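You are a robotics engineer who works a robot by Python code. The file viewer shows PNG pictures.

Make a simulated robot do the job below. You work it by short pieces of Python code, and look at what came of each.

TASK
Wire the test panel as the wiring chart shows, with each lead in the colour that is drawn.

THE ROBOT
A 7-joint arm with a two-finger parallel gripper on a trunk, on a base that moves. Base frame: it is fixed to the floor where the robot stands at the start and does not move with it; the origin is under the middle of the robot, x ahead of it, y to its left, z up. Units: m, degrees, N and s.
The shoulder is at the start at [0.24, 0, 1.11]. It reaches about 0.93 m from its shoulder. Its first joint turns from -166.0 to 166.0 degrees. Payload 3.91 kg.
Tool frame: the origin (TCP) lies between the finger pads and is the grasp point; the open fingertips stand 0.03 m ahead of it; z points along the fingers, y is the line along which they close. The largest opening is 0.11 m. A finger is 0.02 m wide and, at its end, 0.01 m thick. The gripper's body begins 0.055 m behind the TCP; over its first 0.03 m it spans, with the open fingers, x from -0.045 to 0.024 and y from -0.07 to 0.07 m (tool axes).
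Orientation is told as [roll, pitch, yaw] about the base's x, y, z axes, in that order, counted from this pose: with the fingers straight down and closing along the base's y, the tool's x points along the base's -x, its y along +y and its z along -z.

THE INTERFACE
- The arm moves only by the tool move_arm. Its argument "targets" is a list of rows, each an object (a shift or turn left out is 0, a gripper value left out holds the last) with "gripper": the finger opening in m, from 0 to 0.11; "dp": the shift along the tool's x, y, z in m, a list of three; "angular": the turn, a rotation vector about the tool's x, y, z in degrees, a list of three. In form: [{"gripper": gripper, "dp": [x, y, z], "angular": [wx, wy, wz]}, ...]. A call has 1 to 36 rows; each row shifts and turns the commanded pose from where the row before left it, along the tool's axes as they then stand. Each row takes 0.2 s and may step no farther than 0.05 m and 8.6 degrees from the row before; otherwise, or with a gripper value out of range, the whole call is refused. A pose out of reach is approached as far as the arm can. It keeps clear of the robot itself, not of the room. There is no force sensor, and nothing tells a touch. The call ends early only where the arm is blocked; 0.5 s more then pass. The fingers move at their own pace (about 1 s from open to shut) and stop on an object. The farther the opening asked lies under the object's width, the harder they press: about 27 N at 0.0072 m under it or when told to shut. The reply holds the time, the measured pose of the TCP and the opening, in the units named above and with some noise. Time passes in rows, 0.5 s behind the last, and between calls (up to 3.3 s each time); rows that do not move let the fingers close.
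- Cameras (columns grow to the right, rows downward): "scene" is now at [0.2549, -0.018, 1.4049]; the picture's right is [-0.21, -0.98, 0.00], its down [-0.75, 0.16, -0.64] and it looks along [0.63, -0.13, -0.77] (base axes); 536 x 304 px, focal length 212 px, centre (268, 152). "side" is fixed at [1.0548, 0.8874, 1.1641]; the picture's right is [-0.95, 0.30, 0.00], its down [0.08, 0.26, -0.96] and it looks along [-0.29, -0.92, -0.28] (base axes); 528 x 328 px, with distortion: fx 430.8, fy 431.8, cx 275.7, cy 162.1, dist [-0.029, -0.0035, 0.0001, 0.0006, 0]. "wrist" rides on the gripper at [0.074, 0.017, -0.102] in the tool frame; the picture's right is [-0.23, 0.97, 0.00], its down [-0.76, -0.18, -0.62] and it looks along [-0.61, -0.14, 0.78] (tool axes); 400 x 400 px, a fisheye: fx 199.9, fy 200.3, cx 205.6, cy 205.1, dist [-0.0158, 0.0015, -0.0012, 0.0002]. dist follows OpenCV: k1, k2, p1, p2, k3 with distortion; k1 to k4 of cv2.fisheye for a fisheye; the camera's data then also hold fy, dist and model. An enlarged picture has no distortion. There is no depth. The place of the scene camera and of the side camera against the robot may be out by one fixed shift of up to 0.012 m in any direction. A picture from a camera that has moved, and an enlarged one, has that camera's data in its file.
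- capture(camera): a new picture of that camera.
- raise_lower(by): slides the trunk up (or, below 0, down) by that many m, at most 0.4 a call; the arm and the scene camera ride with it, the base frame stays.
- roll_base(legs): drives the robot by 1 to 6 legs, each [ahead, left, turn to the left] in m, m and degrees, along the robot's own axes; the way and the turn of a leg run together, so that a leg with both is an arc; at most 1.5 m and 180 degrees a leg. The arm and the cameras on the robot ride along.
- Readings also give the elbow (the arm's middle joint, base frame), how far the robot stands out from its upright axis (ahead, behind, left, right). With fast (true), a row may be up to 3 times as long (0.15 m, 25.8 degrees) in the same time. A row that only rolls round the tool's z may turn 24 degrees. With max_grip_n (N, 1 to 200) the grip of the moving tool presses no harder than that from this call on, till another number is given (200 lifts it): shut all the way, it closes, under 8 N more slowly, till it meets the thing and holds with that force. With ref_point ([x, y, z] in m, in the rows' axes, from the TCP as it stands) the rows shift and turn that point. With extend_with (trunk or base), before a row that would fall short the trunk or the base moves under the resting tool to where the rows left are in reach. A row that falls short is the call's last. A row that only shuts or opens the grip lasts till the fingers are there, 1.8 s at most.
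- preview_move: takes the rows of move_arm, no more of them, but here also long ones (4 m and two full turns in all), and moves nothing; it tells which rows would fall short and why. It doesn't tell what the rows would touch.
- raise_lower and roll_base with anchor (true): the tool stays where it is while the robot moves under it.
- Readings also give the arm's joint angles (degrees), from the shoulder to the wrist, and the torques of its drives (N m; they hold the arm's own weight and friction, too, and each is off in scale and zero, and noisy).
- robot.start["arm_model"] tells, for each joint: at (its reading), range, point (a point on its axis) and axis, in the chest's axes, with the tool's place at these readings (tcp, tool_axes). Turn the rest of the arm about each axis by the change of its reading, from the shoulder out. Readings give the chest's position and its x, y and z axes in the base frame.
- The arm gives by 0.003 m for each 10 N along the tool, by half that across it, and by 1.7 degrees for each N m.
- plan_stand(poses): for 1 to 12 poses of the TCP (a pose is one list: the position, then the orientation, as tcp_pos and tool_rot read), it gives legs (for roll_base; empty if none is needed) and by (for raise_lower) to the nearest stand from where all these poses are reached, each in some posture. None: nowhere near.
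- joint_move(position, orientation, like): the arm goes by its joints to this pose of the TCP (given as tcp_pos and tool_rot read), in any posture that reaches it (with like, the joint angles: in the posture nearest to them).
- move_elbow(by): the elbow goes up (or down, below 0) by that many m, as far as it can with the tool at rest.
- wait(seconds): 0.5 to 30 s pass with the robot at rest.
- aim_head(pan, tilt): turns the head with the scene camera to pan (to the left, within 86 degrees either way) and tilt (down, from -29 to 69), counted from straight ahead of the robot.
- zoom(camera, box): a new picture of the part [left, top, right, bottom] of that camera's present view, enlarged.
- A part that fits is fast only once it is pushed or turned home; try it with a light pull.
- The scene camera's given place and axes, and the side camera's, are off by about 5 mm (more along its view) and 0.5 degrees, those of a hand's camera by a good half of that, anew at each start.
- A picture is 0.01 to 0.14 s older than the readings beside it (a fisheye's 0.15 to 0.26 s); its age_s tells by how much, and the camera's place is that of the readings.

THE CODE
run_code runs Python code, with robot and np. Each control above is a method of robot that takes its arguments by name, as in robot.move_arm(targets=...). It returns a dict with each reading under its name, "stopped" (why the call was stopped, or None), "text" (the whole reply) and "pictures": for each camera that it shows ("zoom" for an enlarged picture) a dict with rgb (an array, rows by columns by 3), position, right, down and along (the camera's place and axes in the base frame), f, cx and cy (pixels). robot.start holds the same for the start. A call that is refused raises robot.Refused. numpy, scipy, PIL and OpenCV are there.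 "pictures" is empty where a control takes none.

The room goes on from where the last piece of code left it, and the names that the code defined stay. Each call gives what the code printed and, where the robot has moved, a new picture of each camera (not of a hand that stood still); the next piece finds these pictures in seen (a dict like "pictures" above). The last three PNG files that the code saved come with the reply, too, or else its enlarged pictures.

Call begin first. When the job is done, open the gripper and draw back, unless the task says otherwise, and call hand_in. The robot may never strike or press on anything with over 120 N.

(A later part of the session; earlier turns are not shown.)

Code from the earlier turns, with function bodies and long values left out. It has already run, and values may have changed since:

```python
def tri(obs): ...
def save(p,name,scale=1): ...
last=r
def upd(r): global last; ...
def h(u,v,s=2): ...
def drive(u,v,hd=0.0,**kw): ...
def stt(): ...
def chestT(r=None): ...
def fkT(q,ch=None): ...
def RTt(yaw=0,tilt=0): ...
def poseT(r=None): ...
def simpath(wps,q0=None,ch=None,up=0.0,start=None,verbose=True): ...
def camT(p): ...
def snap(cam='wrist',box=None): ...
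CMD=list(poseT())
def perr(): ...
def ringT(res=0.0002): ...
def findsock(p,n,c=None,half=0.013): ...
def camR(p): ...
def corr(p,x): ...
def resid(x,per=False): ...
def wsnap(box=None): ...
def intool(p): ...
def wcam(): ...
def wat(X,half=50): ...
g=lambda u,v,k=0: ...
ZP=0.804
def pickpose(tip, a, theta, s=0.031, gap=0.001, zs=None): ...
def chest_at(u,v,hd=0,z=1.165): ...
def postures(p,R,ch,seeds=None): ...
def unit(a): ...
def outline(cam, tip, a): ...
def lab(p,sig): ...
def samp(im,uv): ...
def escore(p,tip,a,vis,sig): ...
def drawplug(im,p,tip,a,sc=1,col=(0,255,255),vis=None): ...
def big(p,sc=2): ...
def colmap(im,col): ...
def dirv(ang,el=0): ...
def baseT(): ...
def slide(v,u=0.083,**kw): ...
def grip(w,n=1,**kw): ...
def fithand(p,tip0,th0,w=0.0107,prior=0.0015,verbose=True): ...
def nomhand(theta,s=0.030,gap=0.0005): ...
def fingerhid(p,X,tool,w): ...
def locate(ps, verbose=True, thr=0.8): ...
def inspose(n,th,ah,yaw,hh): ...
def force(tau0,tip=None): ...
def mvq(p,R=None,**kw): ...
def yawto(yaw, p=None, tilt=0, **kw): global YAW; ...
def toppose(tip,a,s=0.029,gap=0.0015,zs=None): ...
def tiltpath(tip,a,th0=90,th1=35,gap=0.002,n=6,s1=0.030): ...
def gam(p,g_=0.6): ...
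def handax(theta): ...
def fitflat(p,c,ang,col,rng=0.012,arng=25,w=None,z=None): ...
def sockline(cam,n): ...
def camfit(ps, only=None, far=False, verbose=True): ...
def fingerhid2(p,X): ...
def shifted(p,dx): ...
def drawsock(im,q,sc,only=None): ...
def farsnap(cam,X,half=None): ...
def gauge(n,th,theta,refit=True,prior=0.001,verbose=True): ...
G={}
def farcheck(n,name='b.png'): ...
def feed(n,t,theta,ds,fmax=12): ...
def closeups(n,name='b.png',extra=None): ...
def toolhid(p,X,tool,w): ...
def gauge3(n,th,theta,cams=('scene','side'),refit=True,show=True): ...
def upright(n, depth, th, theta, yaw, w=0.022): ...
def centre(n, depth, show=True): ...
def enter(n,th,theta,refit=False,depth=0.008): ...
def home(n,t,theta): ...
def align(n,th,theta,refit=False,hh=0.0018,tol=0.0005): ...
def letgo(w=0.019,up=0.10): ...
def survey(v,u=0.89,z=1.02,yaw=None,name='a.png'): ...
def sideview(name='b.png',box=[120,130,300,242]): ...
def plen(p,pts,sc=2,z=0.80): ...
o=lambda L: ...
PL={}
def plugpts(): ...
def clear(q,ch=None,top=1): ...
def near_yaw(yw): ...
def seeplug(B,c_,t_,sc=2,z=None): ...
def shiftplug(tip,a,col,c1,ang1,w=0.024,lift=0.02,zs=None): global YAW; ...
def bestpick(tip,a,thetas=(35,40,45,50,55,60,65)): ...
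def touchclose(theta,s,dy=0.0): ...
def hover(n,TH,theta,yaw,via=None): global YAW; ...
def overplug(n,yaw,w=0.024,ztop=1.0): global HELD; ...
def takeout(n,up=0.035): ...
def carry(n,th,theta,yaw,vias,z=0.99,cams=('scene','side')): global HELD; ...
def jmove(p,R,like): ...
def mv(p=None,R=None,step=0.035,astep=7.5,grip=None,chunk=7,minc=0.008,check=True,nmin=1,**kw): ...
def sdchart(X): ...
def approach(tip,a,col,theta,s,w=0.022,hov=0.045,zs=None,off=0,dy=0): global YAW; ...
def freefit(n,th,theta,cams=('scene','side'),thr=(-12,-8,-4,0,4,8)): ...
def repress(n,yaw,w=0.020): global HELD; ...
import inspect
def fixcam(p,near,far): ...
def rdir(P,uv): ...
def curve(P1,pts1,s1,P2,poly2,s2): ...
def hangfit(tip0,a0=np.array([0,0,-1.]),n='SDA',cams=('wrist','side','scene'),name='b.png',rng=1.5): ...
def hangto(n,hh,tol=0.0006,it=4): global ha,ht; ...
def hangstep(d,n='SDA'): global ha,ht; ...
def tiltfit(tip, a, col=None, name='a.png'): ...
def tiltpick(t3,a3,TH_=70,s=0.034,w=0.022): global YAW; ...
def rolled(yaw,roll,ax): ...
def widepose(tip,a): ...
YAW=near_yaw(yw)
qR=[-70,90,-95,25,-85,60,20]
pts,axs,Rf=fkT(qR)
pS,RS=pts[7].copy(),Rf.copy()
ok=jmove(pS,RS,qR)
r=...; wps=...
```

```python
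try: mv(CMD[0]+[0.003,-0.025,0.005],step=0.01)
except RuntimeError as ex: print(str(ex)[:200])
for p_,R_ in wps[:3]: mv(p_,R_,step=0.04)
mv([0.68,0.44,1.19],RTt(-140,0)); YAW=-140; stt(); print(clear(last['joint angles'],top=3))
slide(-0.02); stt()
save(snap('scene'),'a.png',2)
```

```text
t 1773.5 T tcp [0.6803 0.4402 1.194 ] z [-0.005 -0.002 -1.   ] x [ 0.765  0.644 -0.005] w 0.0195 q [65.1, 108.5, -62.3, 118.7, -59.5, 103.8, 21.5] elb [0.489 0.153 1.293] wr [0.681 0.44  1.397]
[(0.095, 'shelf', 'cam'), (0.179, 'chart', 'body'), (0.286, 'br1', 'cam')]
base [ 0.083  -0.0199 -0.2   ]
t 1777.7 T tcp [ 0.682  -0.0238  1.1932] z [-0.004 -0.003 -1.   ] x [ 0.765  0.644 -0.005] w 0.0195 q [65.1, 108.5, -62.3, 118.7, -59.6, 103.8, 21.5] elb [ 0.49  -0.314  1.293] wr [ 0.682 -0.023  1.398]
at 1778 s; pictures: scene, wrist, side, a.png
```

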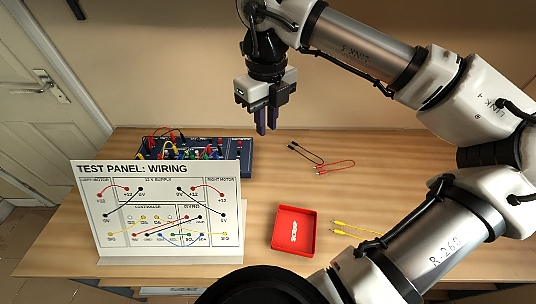

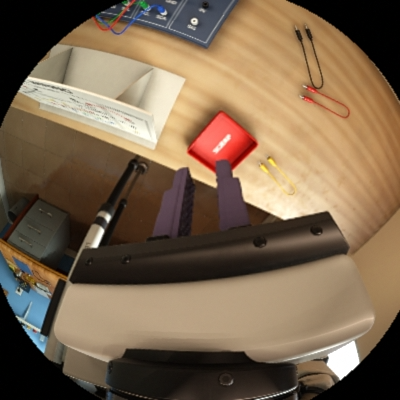

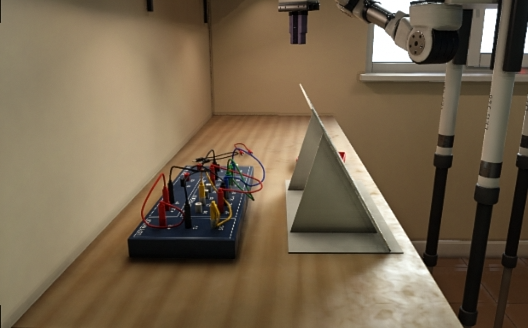

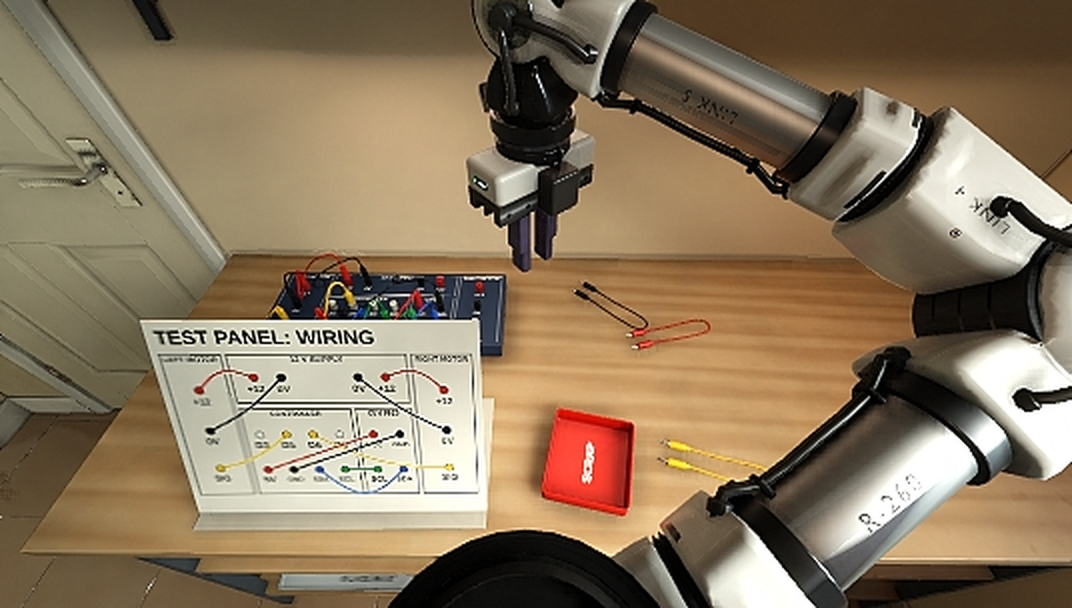

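```python
save(snap('scene',[70,158,245,255]),'b.png',2)
print(PL)
for k in ('y1','y2'):
    tip,a=PL[k]; pp,Rp,yw=pickpose(tip,a,50,s=0.033)
    print(k,yw); r=simpath([(np.array([0.66,-0.25,1.1]),RTt(yw,-10)),(pp+[0,0,0.08],Rp),(pp,Rp)],up=0.05)
pi,Ri=inspose('R0V',nomhand(50,0.033),handax(50),-270,0.0)
r=simpath([(np.array([0.70,-0.2,1.15]),RTt(-112)),(np.array([0.75,-0.12,1.15]),RTt(-200,10)),(np.array([0.80,-0.08,1.1]),RTt(-270,50)),(pi,Ri),(pi+[0,-0.03,0.1],Ri),(np.array([0.89,0.29,1.0]),RTt(-180)),(np.array([0.89,0.29,0.895]),RTt(-180))],up=0.05)
```

```text
{'g1': (array([ 0.8413, -0.0604,  0.804 ]), array([0.8716, 0.4901, 0.    ])), 'g2': (array([ 0.855 , -0.0867,  0.804 ]), array([0.8626, 0.5058, 0.    ])), 'k1': (array([ 0.9832, -0.1058,  0.804 ]), array([0.6474, 0.7622, 0.    ])), 'k2': (array([ 1.0052, -0.1249,  0.804 ]), array([0.6369, 0.7709, 0.    ])), 'r1': (array([ 0.8227, -0.2154,  0.804 ]), array([-0.2133,  0.977 ,  0.    ])), 'r2': (array([ 0.8512, -0.2074,  0.804 ]), array([-0.2065,  0.9784,  0.    ])), 'y1': (array([ 0.6055, -0.2278,  0.804 ]), array([0.3929, 0.9196, 0.    ])), 'y2': (array([ 0.6334, -0.2359,  0.804 ]), array([0.35  , 0.9368, 0.    ])), 'yo': (array([0.5151, 0.5432, 0.804 ]), array([-1.    ,  0.0099,  0.    ])), 'bo': (array([0.7641, 0.5354, 0.804 ]), array([ 0.9938, -0.1113,  0.    ])), 'bi': (array([0.7454, 0.5141, 0.804 ]), array([ 0.7739, -0.6333,  0.    ])), 'ro': (array([0.7568, 0.6428, 0.804 ]), array([0.7694, 0.6388, 0.    ])), 'ri': (array([0.772 , 0.6166, 0.804 ]), array([0.8622, 0.5066, 0.    ])), 'ko': (array([0.9526, 0.6005, 0.804 ]), array([0.908, 0.419, 0.   ])), 'ki': (array([0.9649, 0.5732, 0.804 ]), array([0.9015, 0.4328, 0.    ])), 'r2a': (array([1.0373, 0.5651, 0.804 ]), array([0.0962, 0.9954, 0.    ])), 'r2b':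 (array([1.0675, 0.5627, 0.804 ]), array([0.103 , 0.9947, 0.    ]))}
y1 -113.13506804375983
  sim [ 0.66 -0.25  1.1 ] (0.104, 'shelf', 'cam') err 0.0000 lim 15 [102. 120. -86. 117. -53.  74. -56.] elb [ 0.29 -0.33  1.35]
  sim [ 0.588 -0.269  0.908] (0.124, 'table', 'body') err 0.0000 lim 28 [ 109.  108. -119.  117.  -35.   50.  -97.] elb [ 0.23 -0.36  1.26]
  sim [ 0.588 -0.269  0.828] (0.044, 'table', 'body') err 0.0000 lim 15 [ 102.  104. -132.  112.  -32.   42. -106.] elb [ 0.27 -0.37  1.23]
y2 -110.48594599764395
  sim [ 0.66 -0.25  1.1 ] (0.104, 'shelf', 'cam') err 0.0000 lim 15 [102. 119. -86. 116. -53.  75. -58.] elb [ 0.29 -0.33  1.35]
  sim [ 0.618 -0.278  0.908] (0.124, 'table', 'body') err 0.0000 lim 28 [ 104.  107. -119.  111.  -34.   53.  -99.] elb [ 0.27 -0.37  1.26]
  sim [ 0.618 -0.278  0.828] (0.044, 'table', 'body') err 0.0000 lim 16 [  97.  103. -131.  106.  -30.   45. -108.] elb [ 0.3  -0.38  1.23]
  sim [ 0.7  -0.2   1.15] (0.084, 'shelf', 'wrist') err 0.0000 lim 14 [ 89. 122. -80. 113. -57.  86. -43.] elb [ 0.36 -0.32  1.36]
  sim [ 0.75 -0.12  1.15] (0.005, 'shelf', 'wrist') err 0.0000 lim 24 [ 70. 124. -89. 102. -49.  91.  50.] elb [ 0.46 -0.29  1.37]
  sim [ 0.8  -0.08  1.1 ] (-0.0, 'shelf', 'wrist') err 0.0000 lim 26 [  68.  124. -113.   97.   -1.   64.   80.] elb [ 0.47 -0.29  1.36]
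  sim [0.893 0.06  0.9  ] (0.084, 'panel', 'body') err 0.0000 lim 9 [  34.  108. -138.   82.   13.   47.   67.] elb [ 0.63 -0.2   1.25]
  sim [0.893 0.03  1.   ] (0.11, 'panel', 'body') err 0.0000 lim 6 [  35.  121. -141.   84.   21.   56.   67.] elb [ 0.6  -0.19  1.33]
  sim [0.89 0.29 1.  ] (0.075, 'shelf', 'fore') err 0.0000 lim 0 [ -12.  121. -147.   64.  -31.   65.   45.] elb [0.63 0.06 1.33]
  sim [0.89  0.29  0.895] (0.022, 'plugs', 'body') err 0.0000 lim 0 [ -12.  111. -147.   63.  -37.   58.   47.] elb [0.66 0.07 1.27]
at 1778 s; pictures: b.png
```

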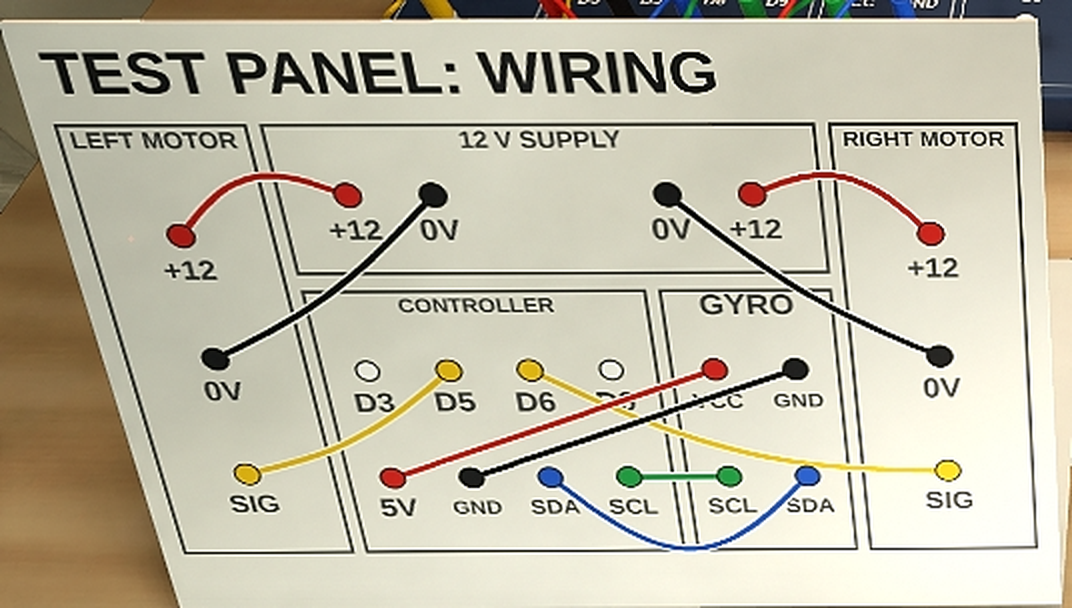

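```python
THE=45; S_=0.033; tip,a=PL['y2']; pp,Rp,yw=pickpose(tip,a,THE,s=S_)
yawto(-112,[0.66,-0.24,1.1],tilt=-5,grip=0.02); mv(pp+[0,0,0.10],RTt(yw,-35)); stt()
tip,a,ok=approach(tip,a,'y',THE,S_,0.02); assert ok
TH=touchclose(THE,S_,G['dy']); stt()
```

```text
t 1781.6 T tcp [ 0.6165 -0.2814  0.9266] z [ 0.205  0.542 -0.815] x [0.284 0.764 0.579] w 0.0195 q [113.5, 70.3, -88.0, 113.6, -74.2, 87.2, -69.4] elb [ 0.219 -0.348  1.047] wr [ 0.575 -0.391  1.096]
fitflat edge 0.26 tip [ 0.6323 -0.2314  0.804 ] ang 69.7
fitflat edge 0.39 tip [ 0.6333 -0.2324  0.804 ] ang 74.2
force [1.2 0.1 2.1] (array([0.6, 1.2, 0.1]), array([ 0.27, -0.15, -0.18]))
fitflat edge 0.46 tip [ 0.6329 -0.2322  0.804 ] ang 74.3
grasp point off mm [-2.2 -0.7  0.2] deg 0.1
touch  -0.2 1.4 4.5 w 0.0108 0.0108
fithand 0.338 [-0.45  0.06  0.77 -0.1  -0.18] tip [ 0.0175 -0.0002  0.0485] theta 46.5
fithand 0.365 [-0.39 -0.05 -0.37 -0.09 -0.24] tip [ 0.0166 -0.0003  0.0495] theta 44.3
w 0.0108
TH [0.017  0.     0.0492] slide mm -0.3
t 1790.1 T tcp [ 0.6219 -0.2791  0.8784] z [ 0.191  0.682 -0.706] x [0.187 0.681 0.708] w 0.0108 q [112.3, 64.2, -91.8, 104.7, -70.7, 88.3, -81.7] elb [ 0.23  -0.337  1.01 ] wr [ 0.583 -0.418  1.024]
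at 1790 s; pictures: scene, wrist, side, a.png, c.png
```

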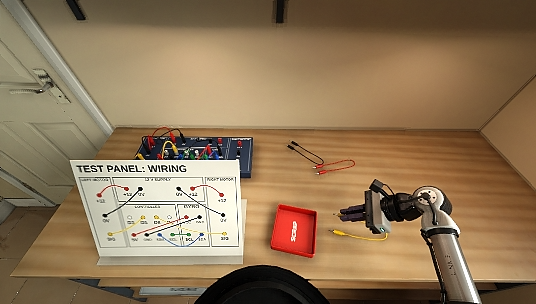

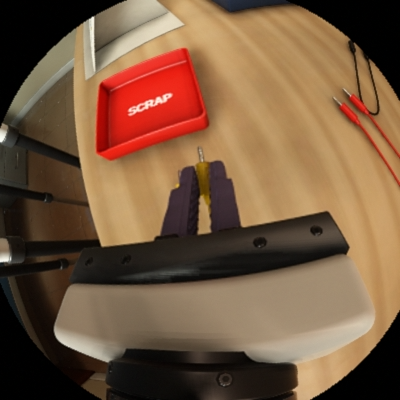

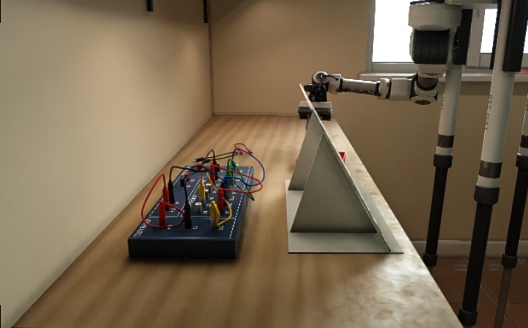

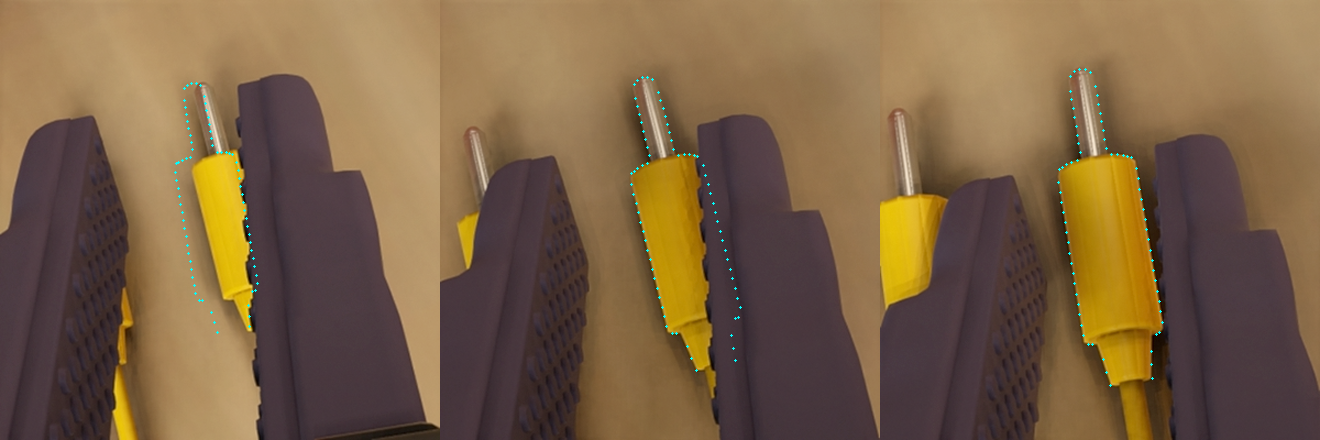

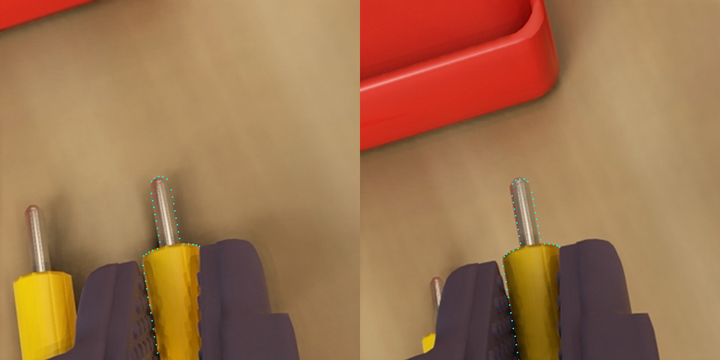

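```python
YAW=-106
mv([0.625,-0.28,1.02],RTt(-106,-25),step=0.03); mv([0.64,-0.27,1.18],RTt(-110,-5),step=0.025); upd(robot.wait(seconds=0.5)); YAW=-110
yawto(-270,[0.69,-0.21,1.18],tilt=0); mv([0.73,-0.17,1.16],RTt(-270,35)); mv([0.79,-0.13,1.14],RTt(-270,45),step=0.02); upd(robot.wait(seconds=1.5)); stt(); print(clear(last['joint angles'],top=2))
S1=snap('side',[180,60,320,200]); S2=snap('scene',[230,90,360,200]); save(gam(big(S1,1.5),0.8),'a.png'); save(gam(big(S2,1.5),0.8),'b.png')
```

```text
t 1805.4 T tcp [ 0.7903 -0.1305  1.1414] z [-0.001  0.706 -0.708] x [ 0.005 -0.708 -0.706] w 0.0107 q [74.0, 90.9, -73.7, 93.5, -46.4, 88.3, 115.0] elb [ 0.453 -0.359  1.182] wr [ 0.79  -0.275  1.287]
[(0.047, 'shelf', 'wrist'), (0.214, 'br2', 'body')]
at 1806 s; pictures: scene, wrist, side, a.png, b.png
```

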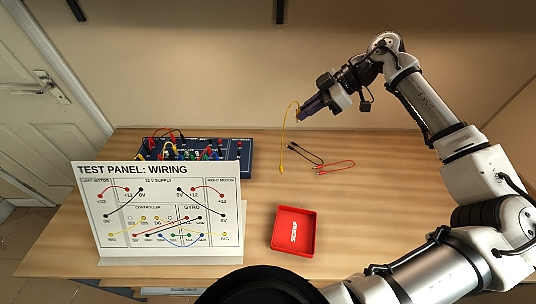

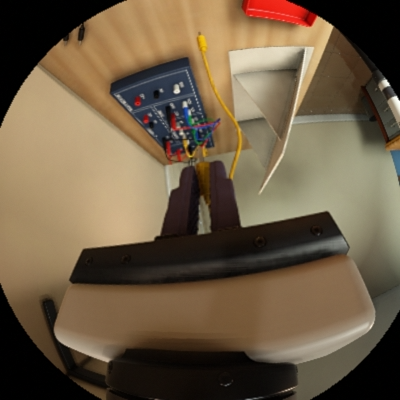

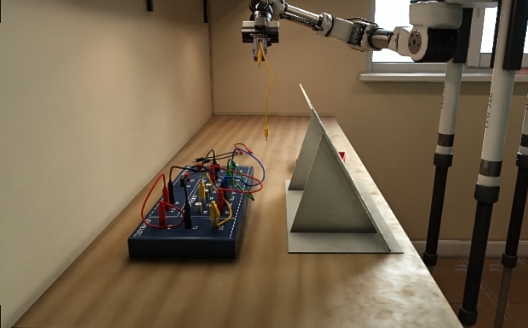

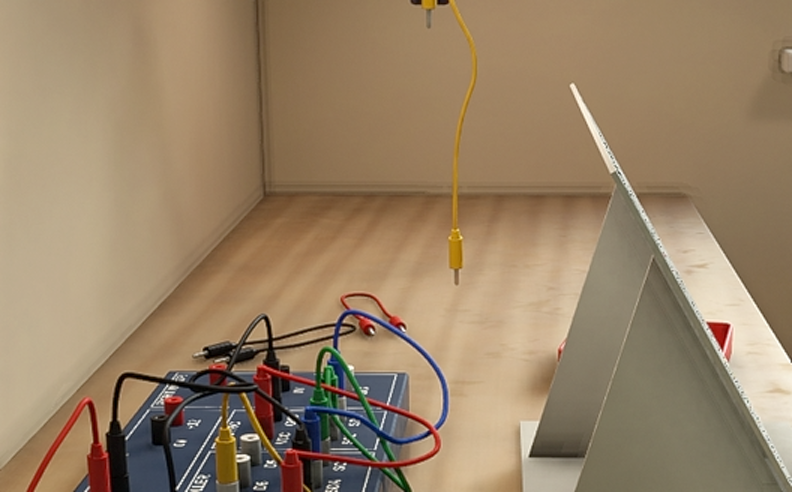

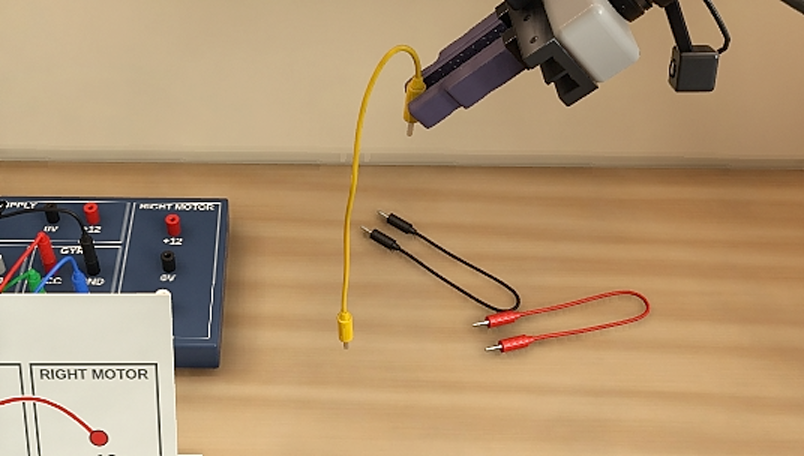

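```python
Sc2=fixcam(S2,['R12','R0V','S12R'],True); Sc1=shifted(S1,np.array([0.001,0.001,0.011]))
X,r=tri([(Sc1,h(456,284,1.5)),(Sc2,h(346,349,1.5))]); off=X-poseT()[0]; print(X,r,off)
assert abs(off[2]+0.26)<0.04 and r[0]<0.008
land=np.array([0.862,-0.085,0.799])
mv(land-off+[0,0,0.02],step=0.015); upd(robot.wait(seconds=1.5))
mv(land-off+[0,0,-0.004],step=0.006); p=CMD[0].copy(); print(p)
mv(p+[0.003,0.03,-0.012],step=0.008); mv(p+[0.008,0.07,-0.04],step=0.01); upd(robot.wait(seconds=0.5)); A=gam(snap('scene',[215,110,325,200]),0.8)
pi,Ri=inspose('R0V',TH,handax(THE),-270,0.012)
mv([0.893,-0.01,0.98],Ri,step=0.02); mv(pi+[0,-0.005,0.03],Ri,step=0.02); mv(pi,Ri,step=0.015); stt(); print(clear(last['joint angles'],top=2))
e,t,a,im=gauge3('R0V',TH,THE,refit=False,cams=('scene',))
print('3-view tip in hand',G['Rt'].T@(G['tipw']-G['Pt']),'theta %.1f'%np.degrees(np.arcsin((G['Rt'].T@G['axw'])[0])))
save(np.hstack([A,gam(snap('scene',[215,110,325,200]),0.8)]),'c.png',1.3)
```

```text
camfix [-2.2 -8.2  1.3] 0.47
[ 0.7661 -0.077   0.8806] [0.0, 0.0] [-0.0242  0.0535 -0.2608]
[ 0.8862 -0.1385  1.0558]
t 1820.2 T tcp [0.8919 0.0612 0.9134] z [-0.003  0.706 -0.708] x [ 0.005 -0.708 -0.706] w 0.0106 q [48.7, 77.1, -91.3, 83.9, -62.8, 63.9, 114.6] elb [ 0.578 -0.259  1.084] wr [ 0.892 -0.083  1.059]
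[(0.101, 'panel', 'body'), (0.111, 'plugs', 'body')]
tip-socket mm [-1.7 -2.4 10.5] axis [ 0.003 -0.001 -1.   ] camfix [-0.8 -2.3 -1.5] 0.41
  3-view [-1.6 -1.2  9.9] axis [ 0.003 -0.012 -1.   ] bias [ 0.1  1.2 -0.6  0.3] [('scene', 21)]
3-view tip in hand [ 0.0166 -0.0001  0.0505] theta 45.7
at 1821 s; pictures: scene, wrist, side, b.png, c.png
```

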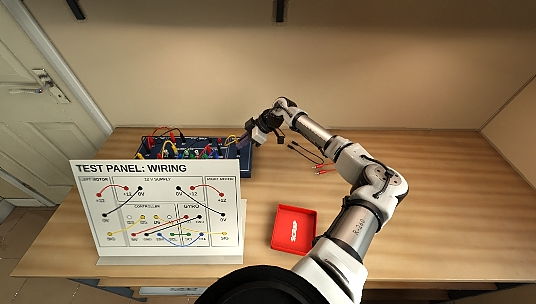

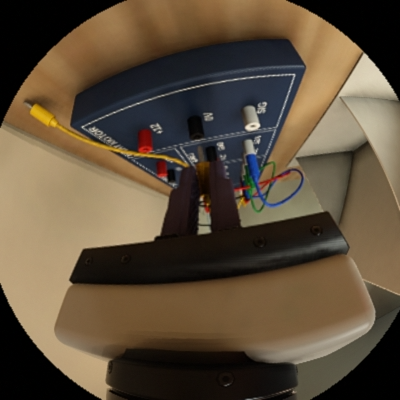

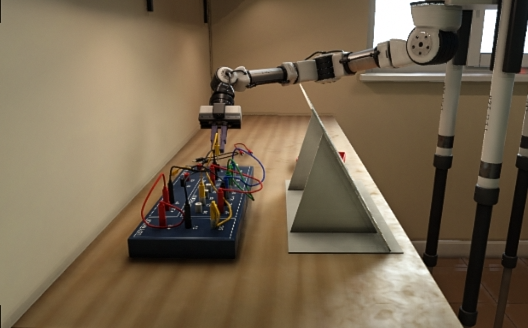

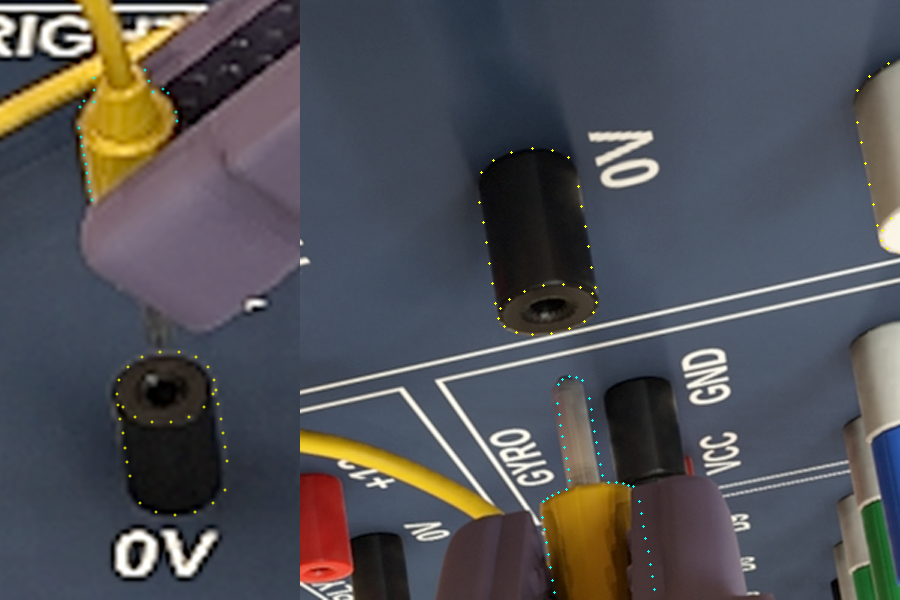

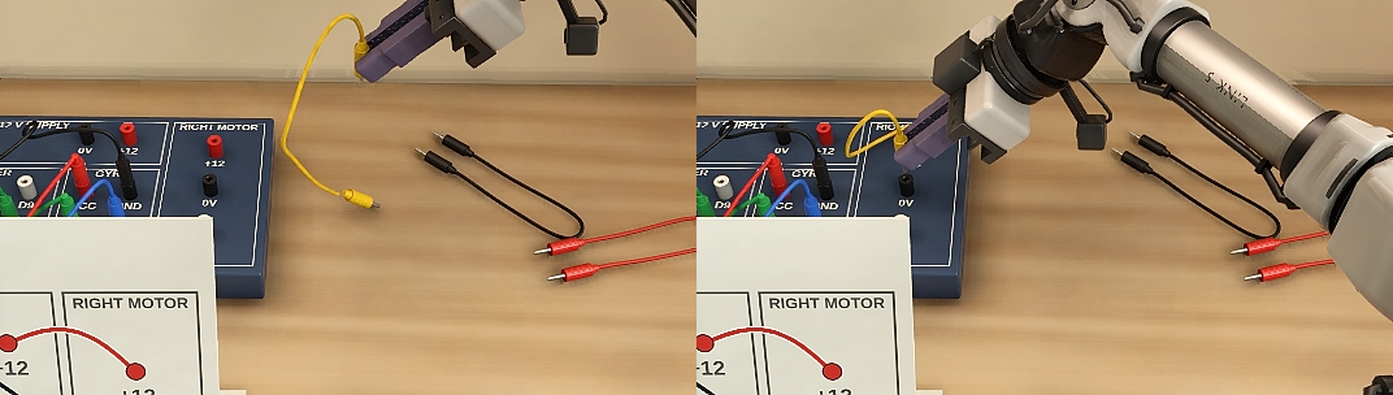

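```python
TH=np.array([0.0167,0,0.0502]); THE=45.3
pi,Ri=inspose('RSIG',TH,handax(THE),-270,0.012)
mv(CMD[0]+[0,-0.01,0.02],Ri,step=0.015); mv(pi+[0,-0.01,0.02],Ri,step=0.015); mv(pi,Ri,step=0.012); stt(); print(clear(last['joint angles'],top=2))
e,t,a,im=gauge3('RSIG',TH,THE,refit=False,cams=('scene','side'))
print('3-view tip in hand',G['Rt'].T@(G['tipw']-G['Pt']),'theta %.1f'%np.degrees(np.arcsin((G['Rt'].T@G['axw'])[0])))
save(gam(snap('scene',[195,110,305,200]),0.8),'c.png',1.5)
```

```text
t 1823.6 T tcp [0.8446 0.0593 0.9146] z [-0.     0.712 -0.702] x [ 0.004 -0.702 -0.712] w 0.0106 q [55.8, 75.9, -93.3, 95.3, -65.8, 61.3, 118.8] elb [ 0.548 -0.29   1.08 ] wr [ 0.844 -0.087  1.058]
[(0.079, 'chart', 'body'), (0.101, 'panel', 'body')]
tip-socket mm [-1.2 -3.8  9.9] axis [ 0.002  0.002 -1.   ] camfix [-1.2 -2.3 -2. ] 0.42
  3-view [-0.8 -4.5 10.1] axis [ 0.002  0.064 -0.998] bias [ 0.4 -0.7  0.2 -1.8] [('scene', 22), ('side', 73)]
3-view tip in hand [ 0.017  -0.0004  0.0496] theta 41.8
at 1825 s; pictures: scene, wrist, side, b.png, c.png
```

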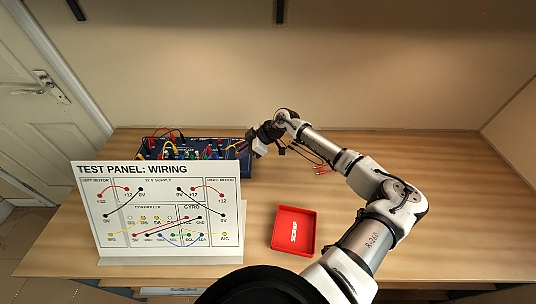

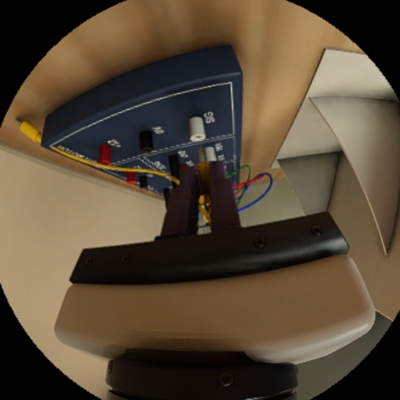

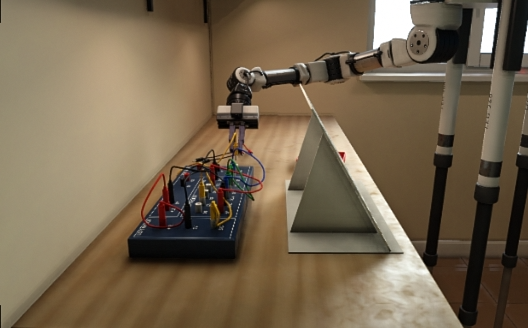

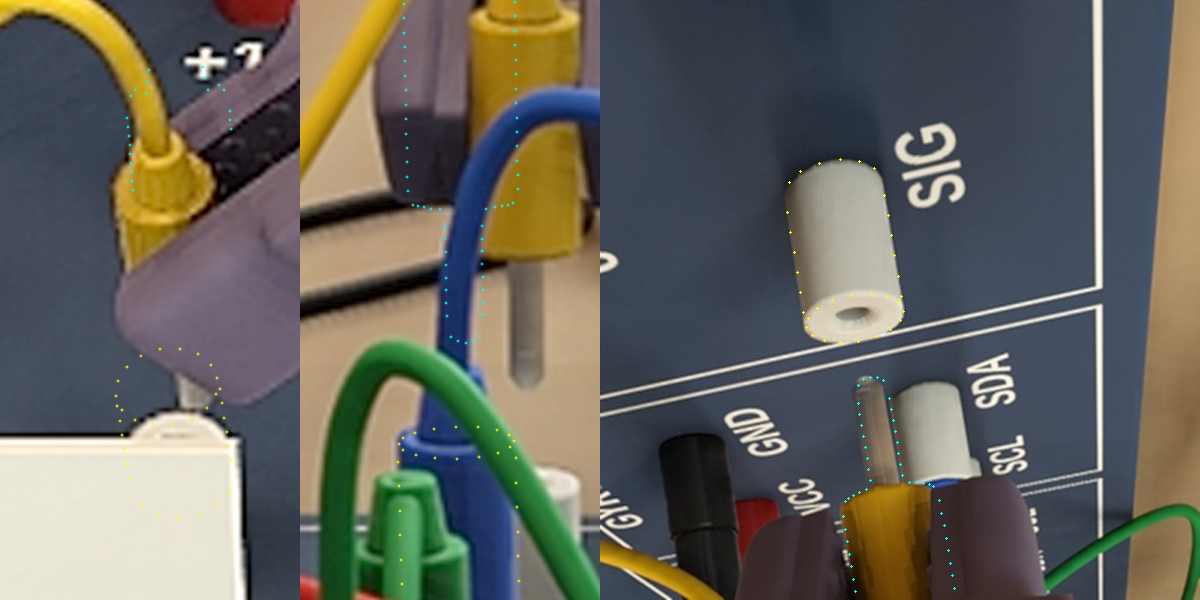

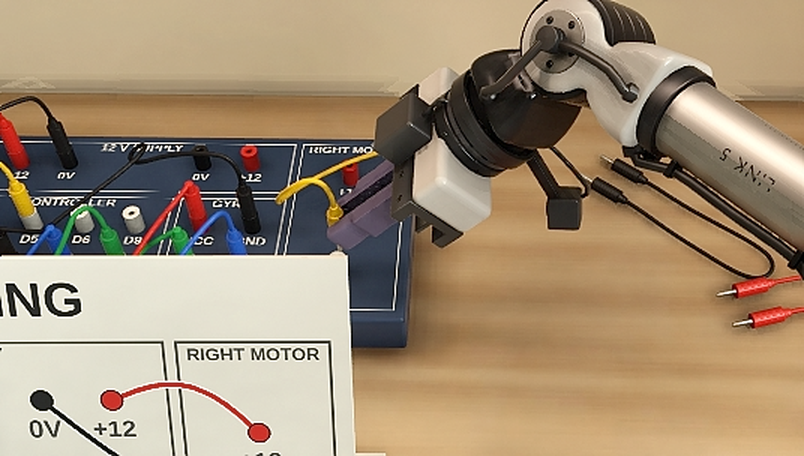

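```python
t,e=enter('RSIG',TH,THE); e=home('RSIG',t,THE)
letgo(0.024,0.11)
yawto(-240,[0.93,0.03,1.02],tilt=0); upd(robot.wait(seconds=0.5)); stt(); print(clear(last['joint angles'],top=2))
B=wat(np.array([0.97,0.03,0.82]),65); save(gam(big(B,2),0.8),'b.png'); save(gam(snap('scene',[195,110,305,200]),0.8),'c.png',1.5)
```

```text
tip-socket mm [-1.2 -3.8 10. ] axis [ 0.002  0.002 -1.   ] camfix [-1.2 -2.3 -2. ] 0.43
tip-socket mm [-0.   1.   1.8] axis [ 0.004  0.002 -1.   ] camfix [-1.5 -1.9 -1.1] 0.41
tip-socket mm [-0.  -0.   1.6] axis [ 0.002  0.    -1.   ] camfix [-0.7 -2.9 -2. ] 0.41
enter  1:[ 0. -0.  0.] 3:[-1. -1.  1.] 5:[0. 0. 1.]
tip-socket mm [-0.5 -0.3 -4.1] axis [ 0.003  0.003 -1.   ] camfix [-0.1 -2.3 -1.4] 0.41
tip-socket mm [-0.6 -0.4 -8.3] axis [ 0.004  0.002 -1.   ] camfix [-1.8 -2.2 -2.1] 0.40
home  11:4 13:5 15:7 17:9 19:8 21:9 23:11 25:15
tip-socket mm [ -0.1  -0.2 -15.8] axis [ 0.008  0.015 -1.   ] camfix [-0.2 -2.3 -1.4] 0.41
tip-socket mm [ -0.1  -0.2 -15.9] axis [ 0.005 -0.002 -1.   ] camfix [-0.  -1.  -2.6] 0.42
light pull -3.6 N, moved -0.1 mm
tip-socket mm [ -0.1   0.  -16. ] axis [ 0.006 -0.001 -1.   ] camfix [-1.9 -2.9 -1.2] 0.42
0.0246
t 1847.9 T tcp [0.9303 0.0296 1.0178] z [-0.001  0.002 -1.   ] x [ 0.503 -0.864 -0.002] w 0.0246 q [32.5, 101.8, -96.5, 75.4, -76.7, 86.8, 101.5] elb [ 0.64  -0.184  1.238] wr [0.931 0.03  1.224]
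[(0.082, 'wall', 'body'), (0.083, 'br2', 'wrist')]
at 1848 s; pictures: scene, wrist, side, a.png, b.png, c.png
```

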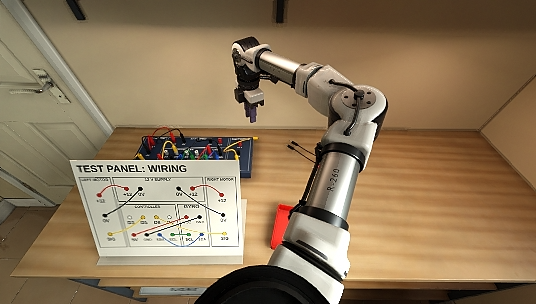

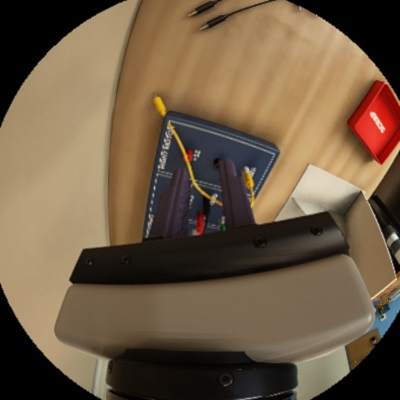

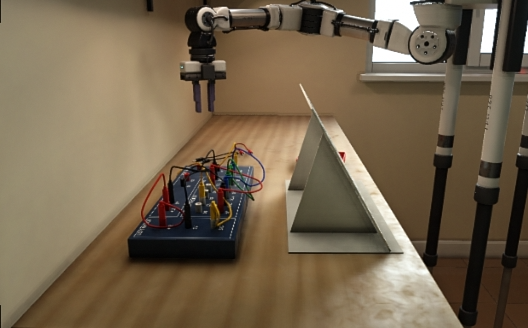

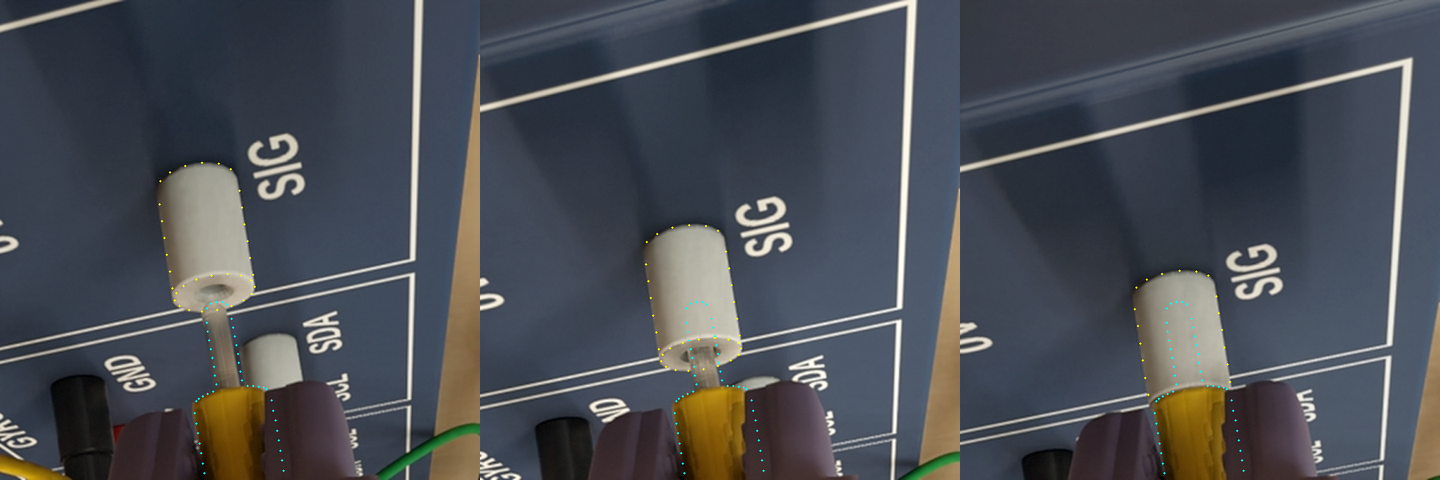

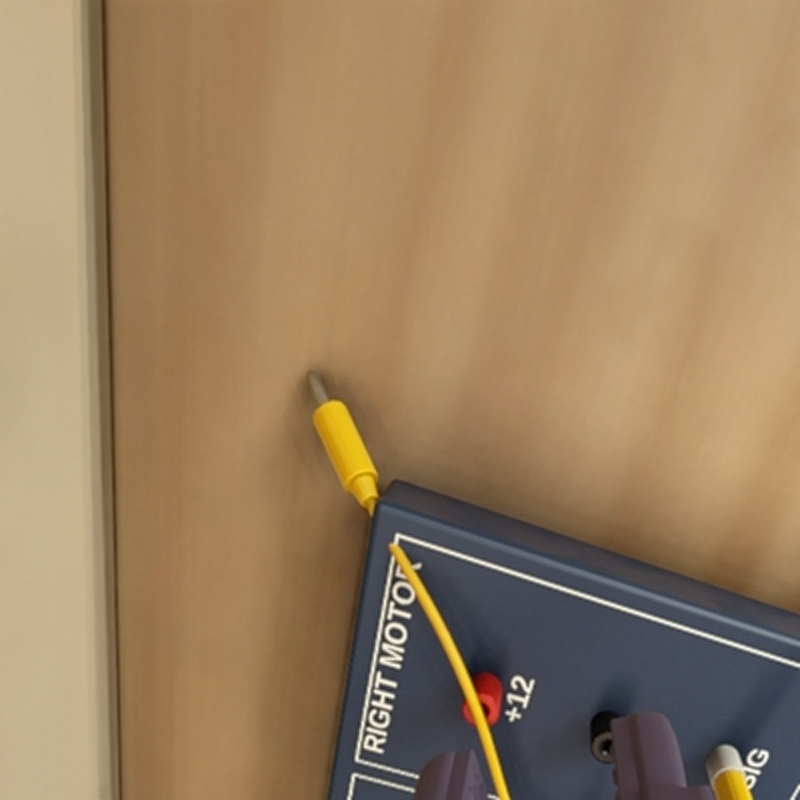

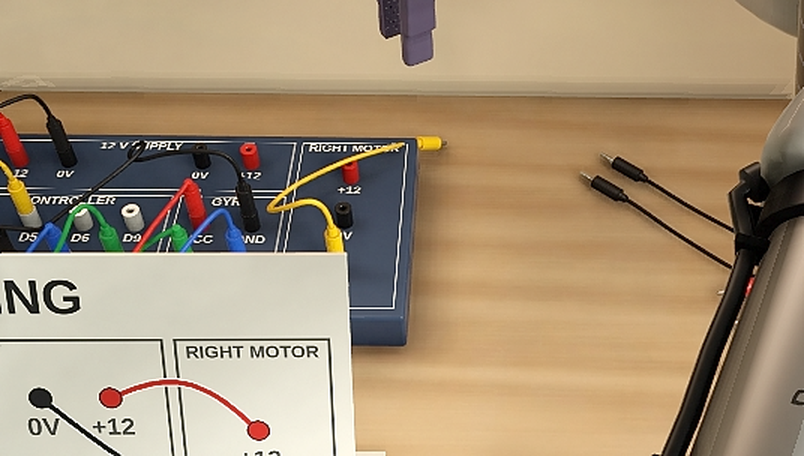

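```python
tip,a=seeplug(B,(346,445),(313,372),z=0.808)
yawto(-232,[0.985,0.03,0.95],grip=0.03); upd(robot.wait(seconds=0.5)); print(clear(last['joint angles'],top=2))
t3,a3=tiltfit(tip,a); save(gam(snap('scene',[235,125,270,150]),0.8),'c.png',1.3)
c=t3-0.029*a3; print(c)
pp,Rp,yw=toppose(np.r_[c[:2],ZP]+0.029*unit(a3*[1,1,0]),unit(a3*[1,1,0])); r=simpath([(pp+[0,0,0.05],Rp),(pp,Rp)])
```

```text
plug at [1.0068 0.0259 0.808 ] heading -54
[(0.031, 'wall', 'body'), (0.072, 'br2', 'wrist')]
tiltfit 0.42 [1.024  0.0093 0.7988] heading -43.0 tilt 29.2
[1.0055 0.0266 0.8129]
  sim [1.006 0.027 0.88 ] (0.011, 'wall', 'cam') err 0.0000 lim 33 [  19.   88. -102.   47.  -83.   80.   70.] elb [ 0.67 -0.11  1.15]
  sim [1.006 0.027 0.83 ] (0.011, 'wall', 'cam') err 0.0000 lim 37 [  17.   84. -104.   43.  -84.   76.   69.] elb [ 0.67 -0.09  1.12]
at 1850 s; pictures: scene, wrist, side, a.png, c.png
```

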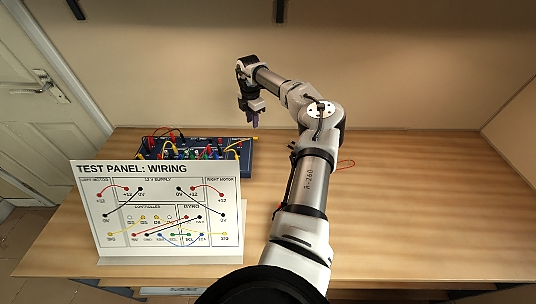

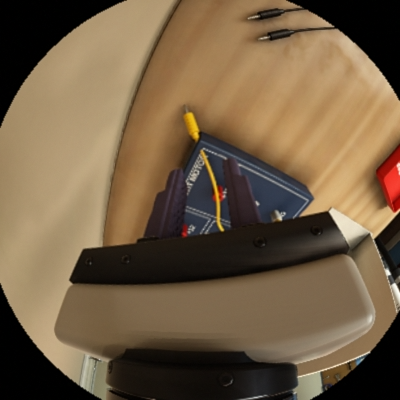

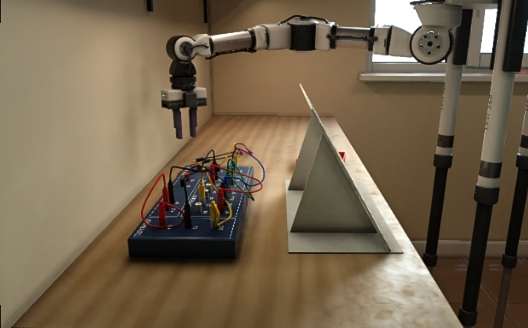

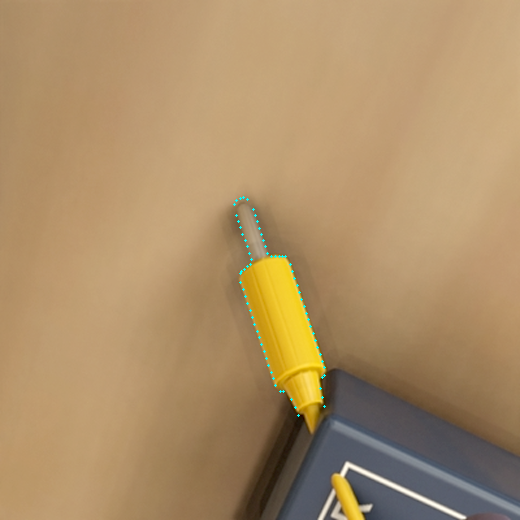

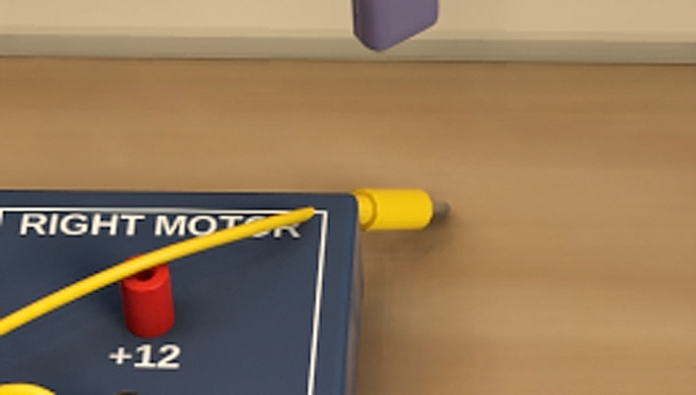

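```python
def tiltpick(t3,a3,TH_=70,s=0.034,w=0.022,zs=None,close=True):
    global YAW
    pp,Rp,yw=pickpose(t3,a3,TH_,s=s,zs=zs); YAW=near_yaw(yw); mv(pp+[0,0,0.045],Rp,grip=w,minc=0.004); ims=[]
    for hh in (0.018,0.001):
        upd(robot.wait(seconds=0.5)); t3,a3=tiltfit(t3,a3); ims.append(G['tim']); pp,Rp,_=pickpose(t3,a3,TH_,s=s,zs=zs)
        tau0=np.array(last['joint torques']); mv(pp+[0,0,hh],Rp,step=0.01,minc=0.003); print(force(tau0).round(1),clear(last['joint angles'],top=2))
    upd(robot.wait(seconds=0.5)); t3,a3=tiltfit(t3,a3); ims.append(G['tim']); save(np.hstack(ims),'a.png',0.8)
    P_,R_=poseT(); th=R_.T@(t3-P_); ah=R_.T@a3; theta=np.degrees(np.arctan2(ah[0],ah[2])); print('in hand',th,'theta %.1f'%theta)
    G['dy']=(th-0.03*ah)[1]; th[1]=0
    return th,theta
def tiltclose(th,theta):
    if abs(G['dy'])>0.001: mvq(CMD[0]+CMD[1][:,1]*G['dy'])
    print('w',grip(0.0),grip(0.0)); assert 0.009<last['width']<0.013
    mv(CMD[0]+[0,0,0.05],step=0.012,minc=0.0); upd(robot.wait(seconds=0.5))
    A=wsnap([165,110,245,190]); t2,a2,im=fithand(A,th,theta,prior=0.0012); save(gam(im,0.7),'c.png',0.7)
    return t2*[1,0,1],np.degrees(np.arctan2(a2[0],a2[2]))
th,theta=tiltpick(t3,a3,TH_=85,s=0.034,w=0.021,zs=0.8065)
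```

```text
tiltfit 0.43 [1.0234 0.0107 0.7987] heading -42.2 tilt 30.9
[-0.6  0.2  0.5] [(0.019, 'wall', 'cam'), (0.061, 'plugs', 'body')]
tiltfit 0.46 [1.0224 0.0113 0.7984] heading -41.4 tilt 36.4
[-0.5  0.2  0.9] [(0.02, 'wall', 'cam'), (0.047, 'plugs', 'body')]
tiltfit 0.52 [1.0233 0.0089 0.7984] heading -41.5 tilt 36.5
in hand [0.0242 0.0009 0.044 ] theta 48.4
at 1855 s; pictures: scene, wrist, side, a.png
```

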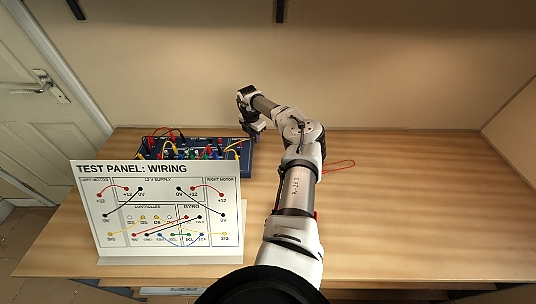

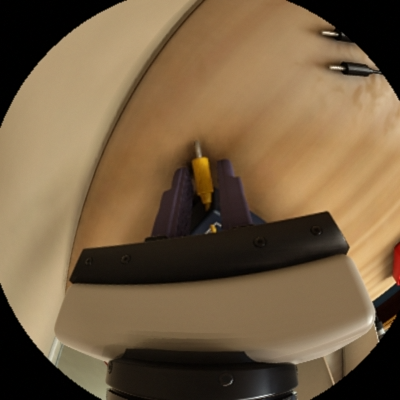

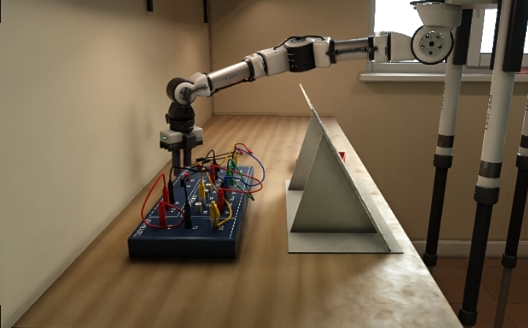

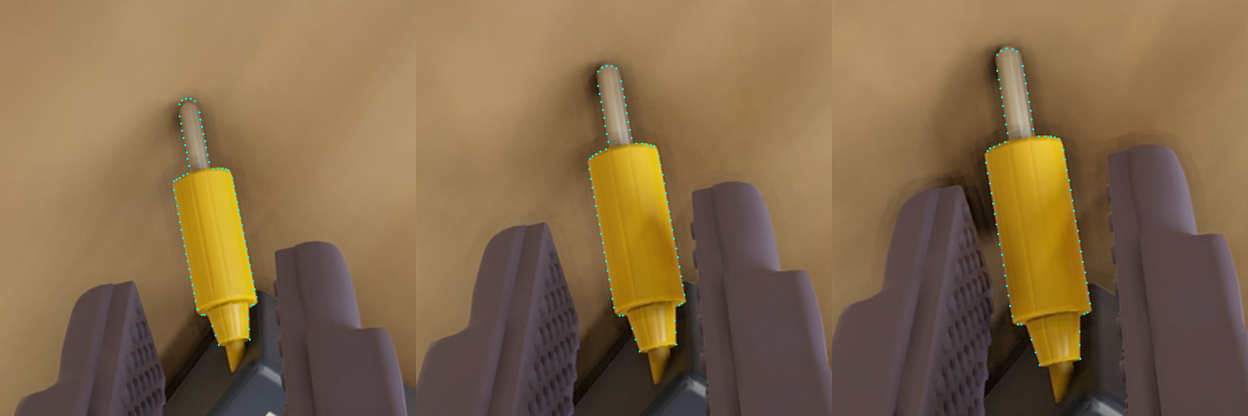

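```python
tau0=np.array(last['joint torques']); TH,THE=tiltclose(th,theta); print(TH,THE,force(tau0))
mv([0.975,0.02,0.93],step=0.015); upd(robot.wait(seconds=0.5)); save(gam(snap('scene',[195,110,305,200]),0.8),'b.png',1.5); save(gam(snap('side',[160,110,270,190]),0.8),'a.png',1.5)
```

```text
w 0.0104 0.0104
fithand 0.293 [-0.14  0.24  0.09 -0.09 -0.07] tip [ 0.0243 -0.0002  0.0437] theta 48.6
[ 0.0243 -0.      0.0437] 48.59603615135946 [-0.4951  0.0524  0.5181]
at 1860 s; pictures: scene, wrist, side, c.png, b.png, a.png
```

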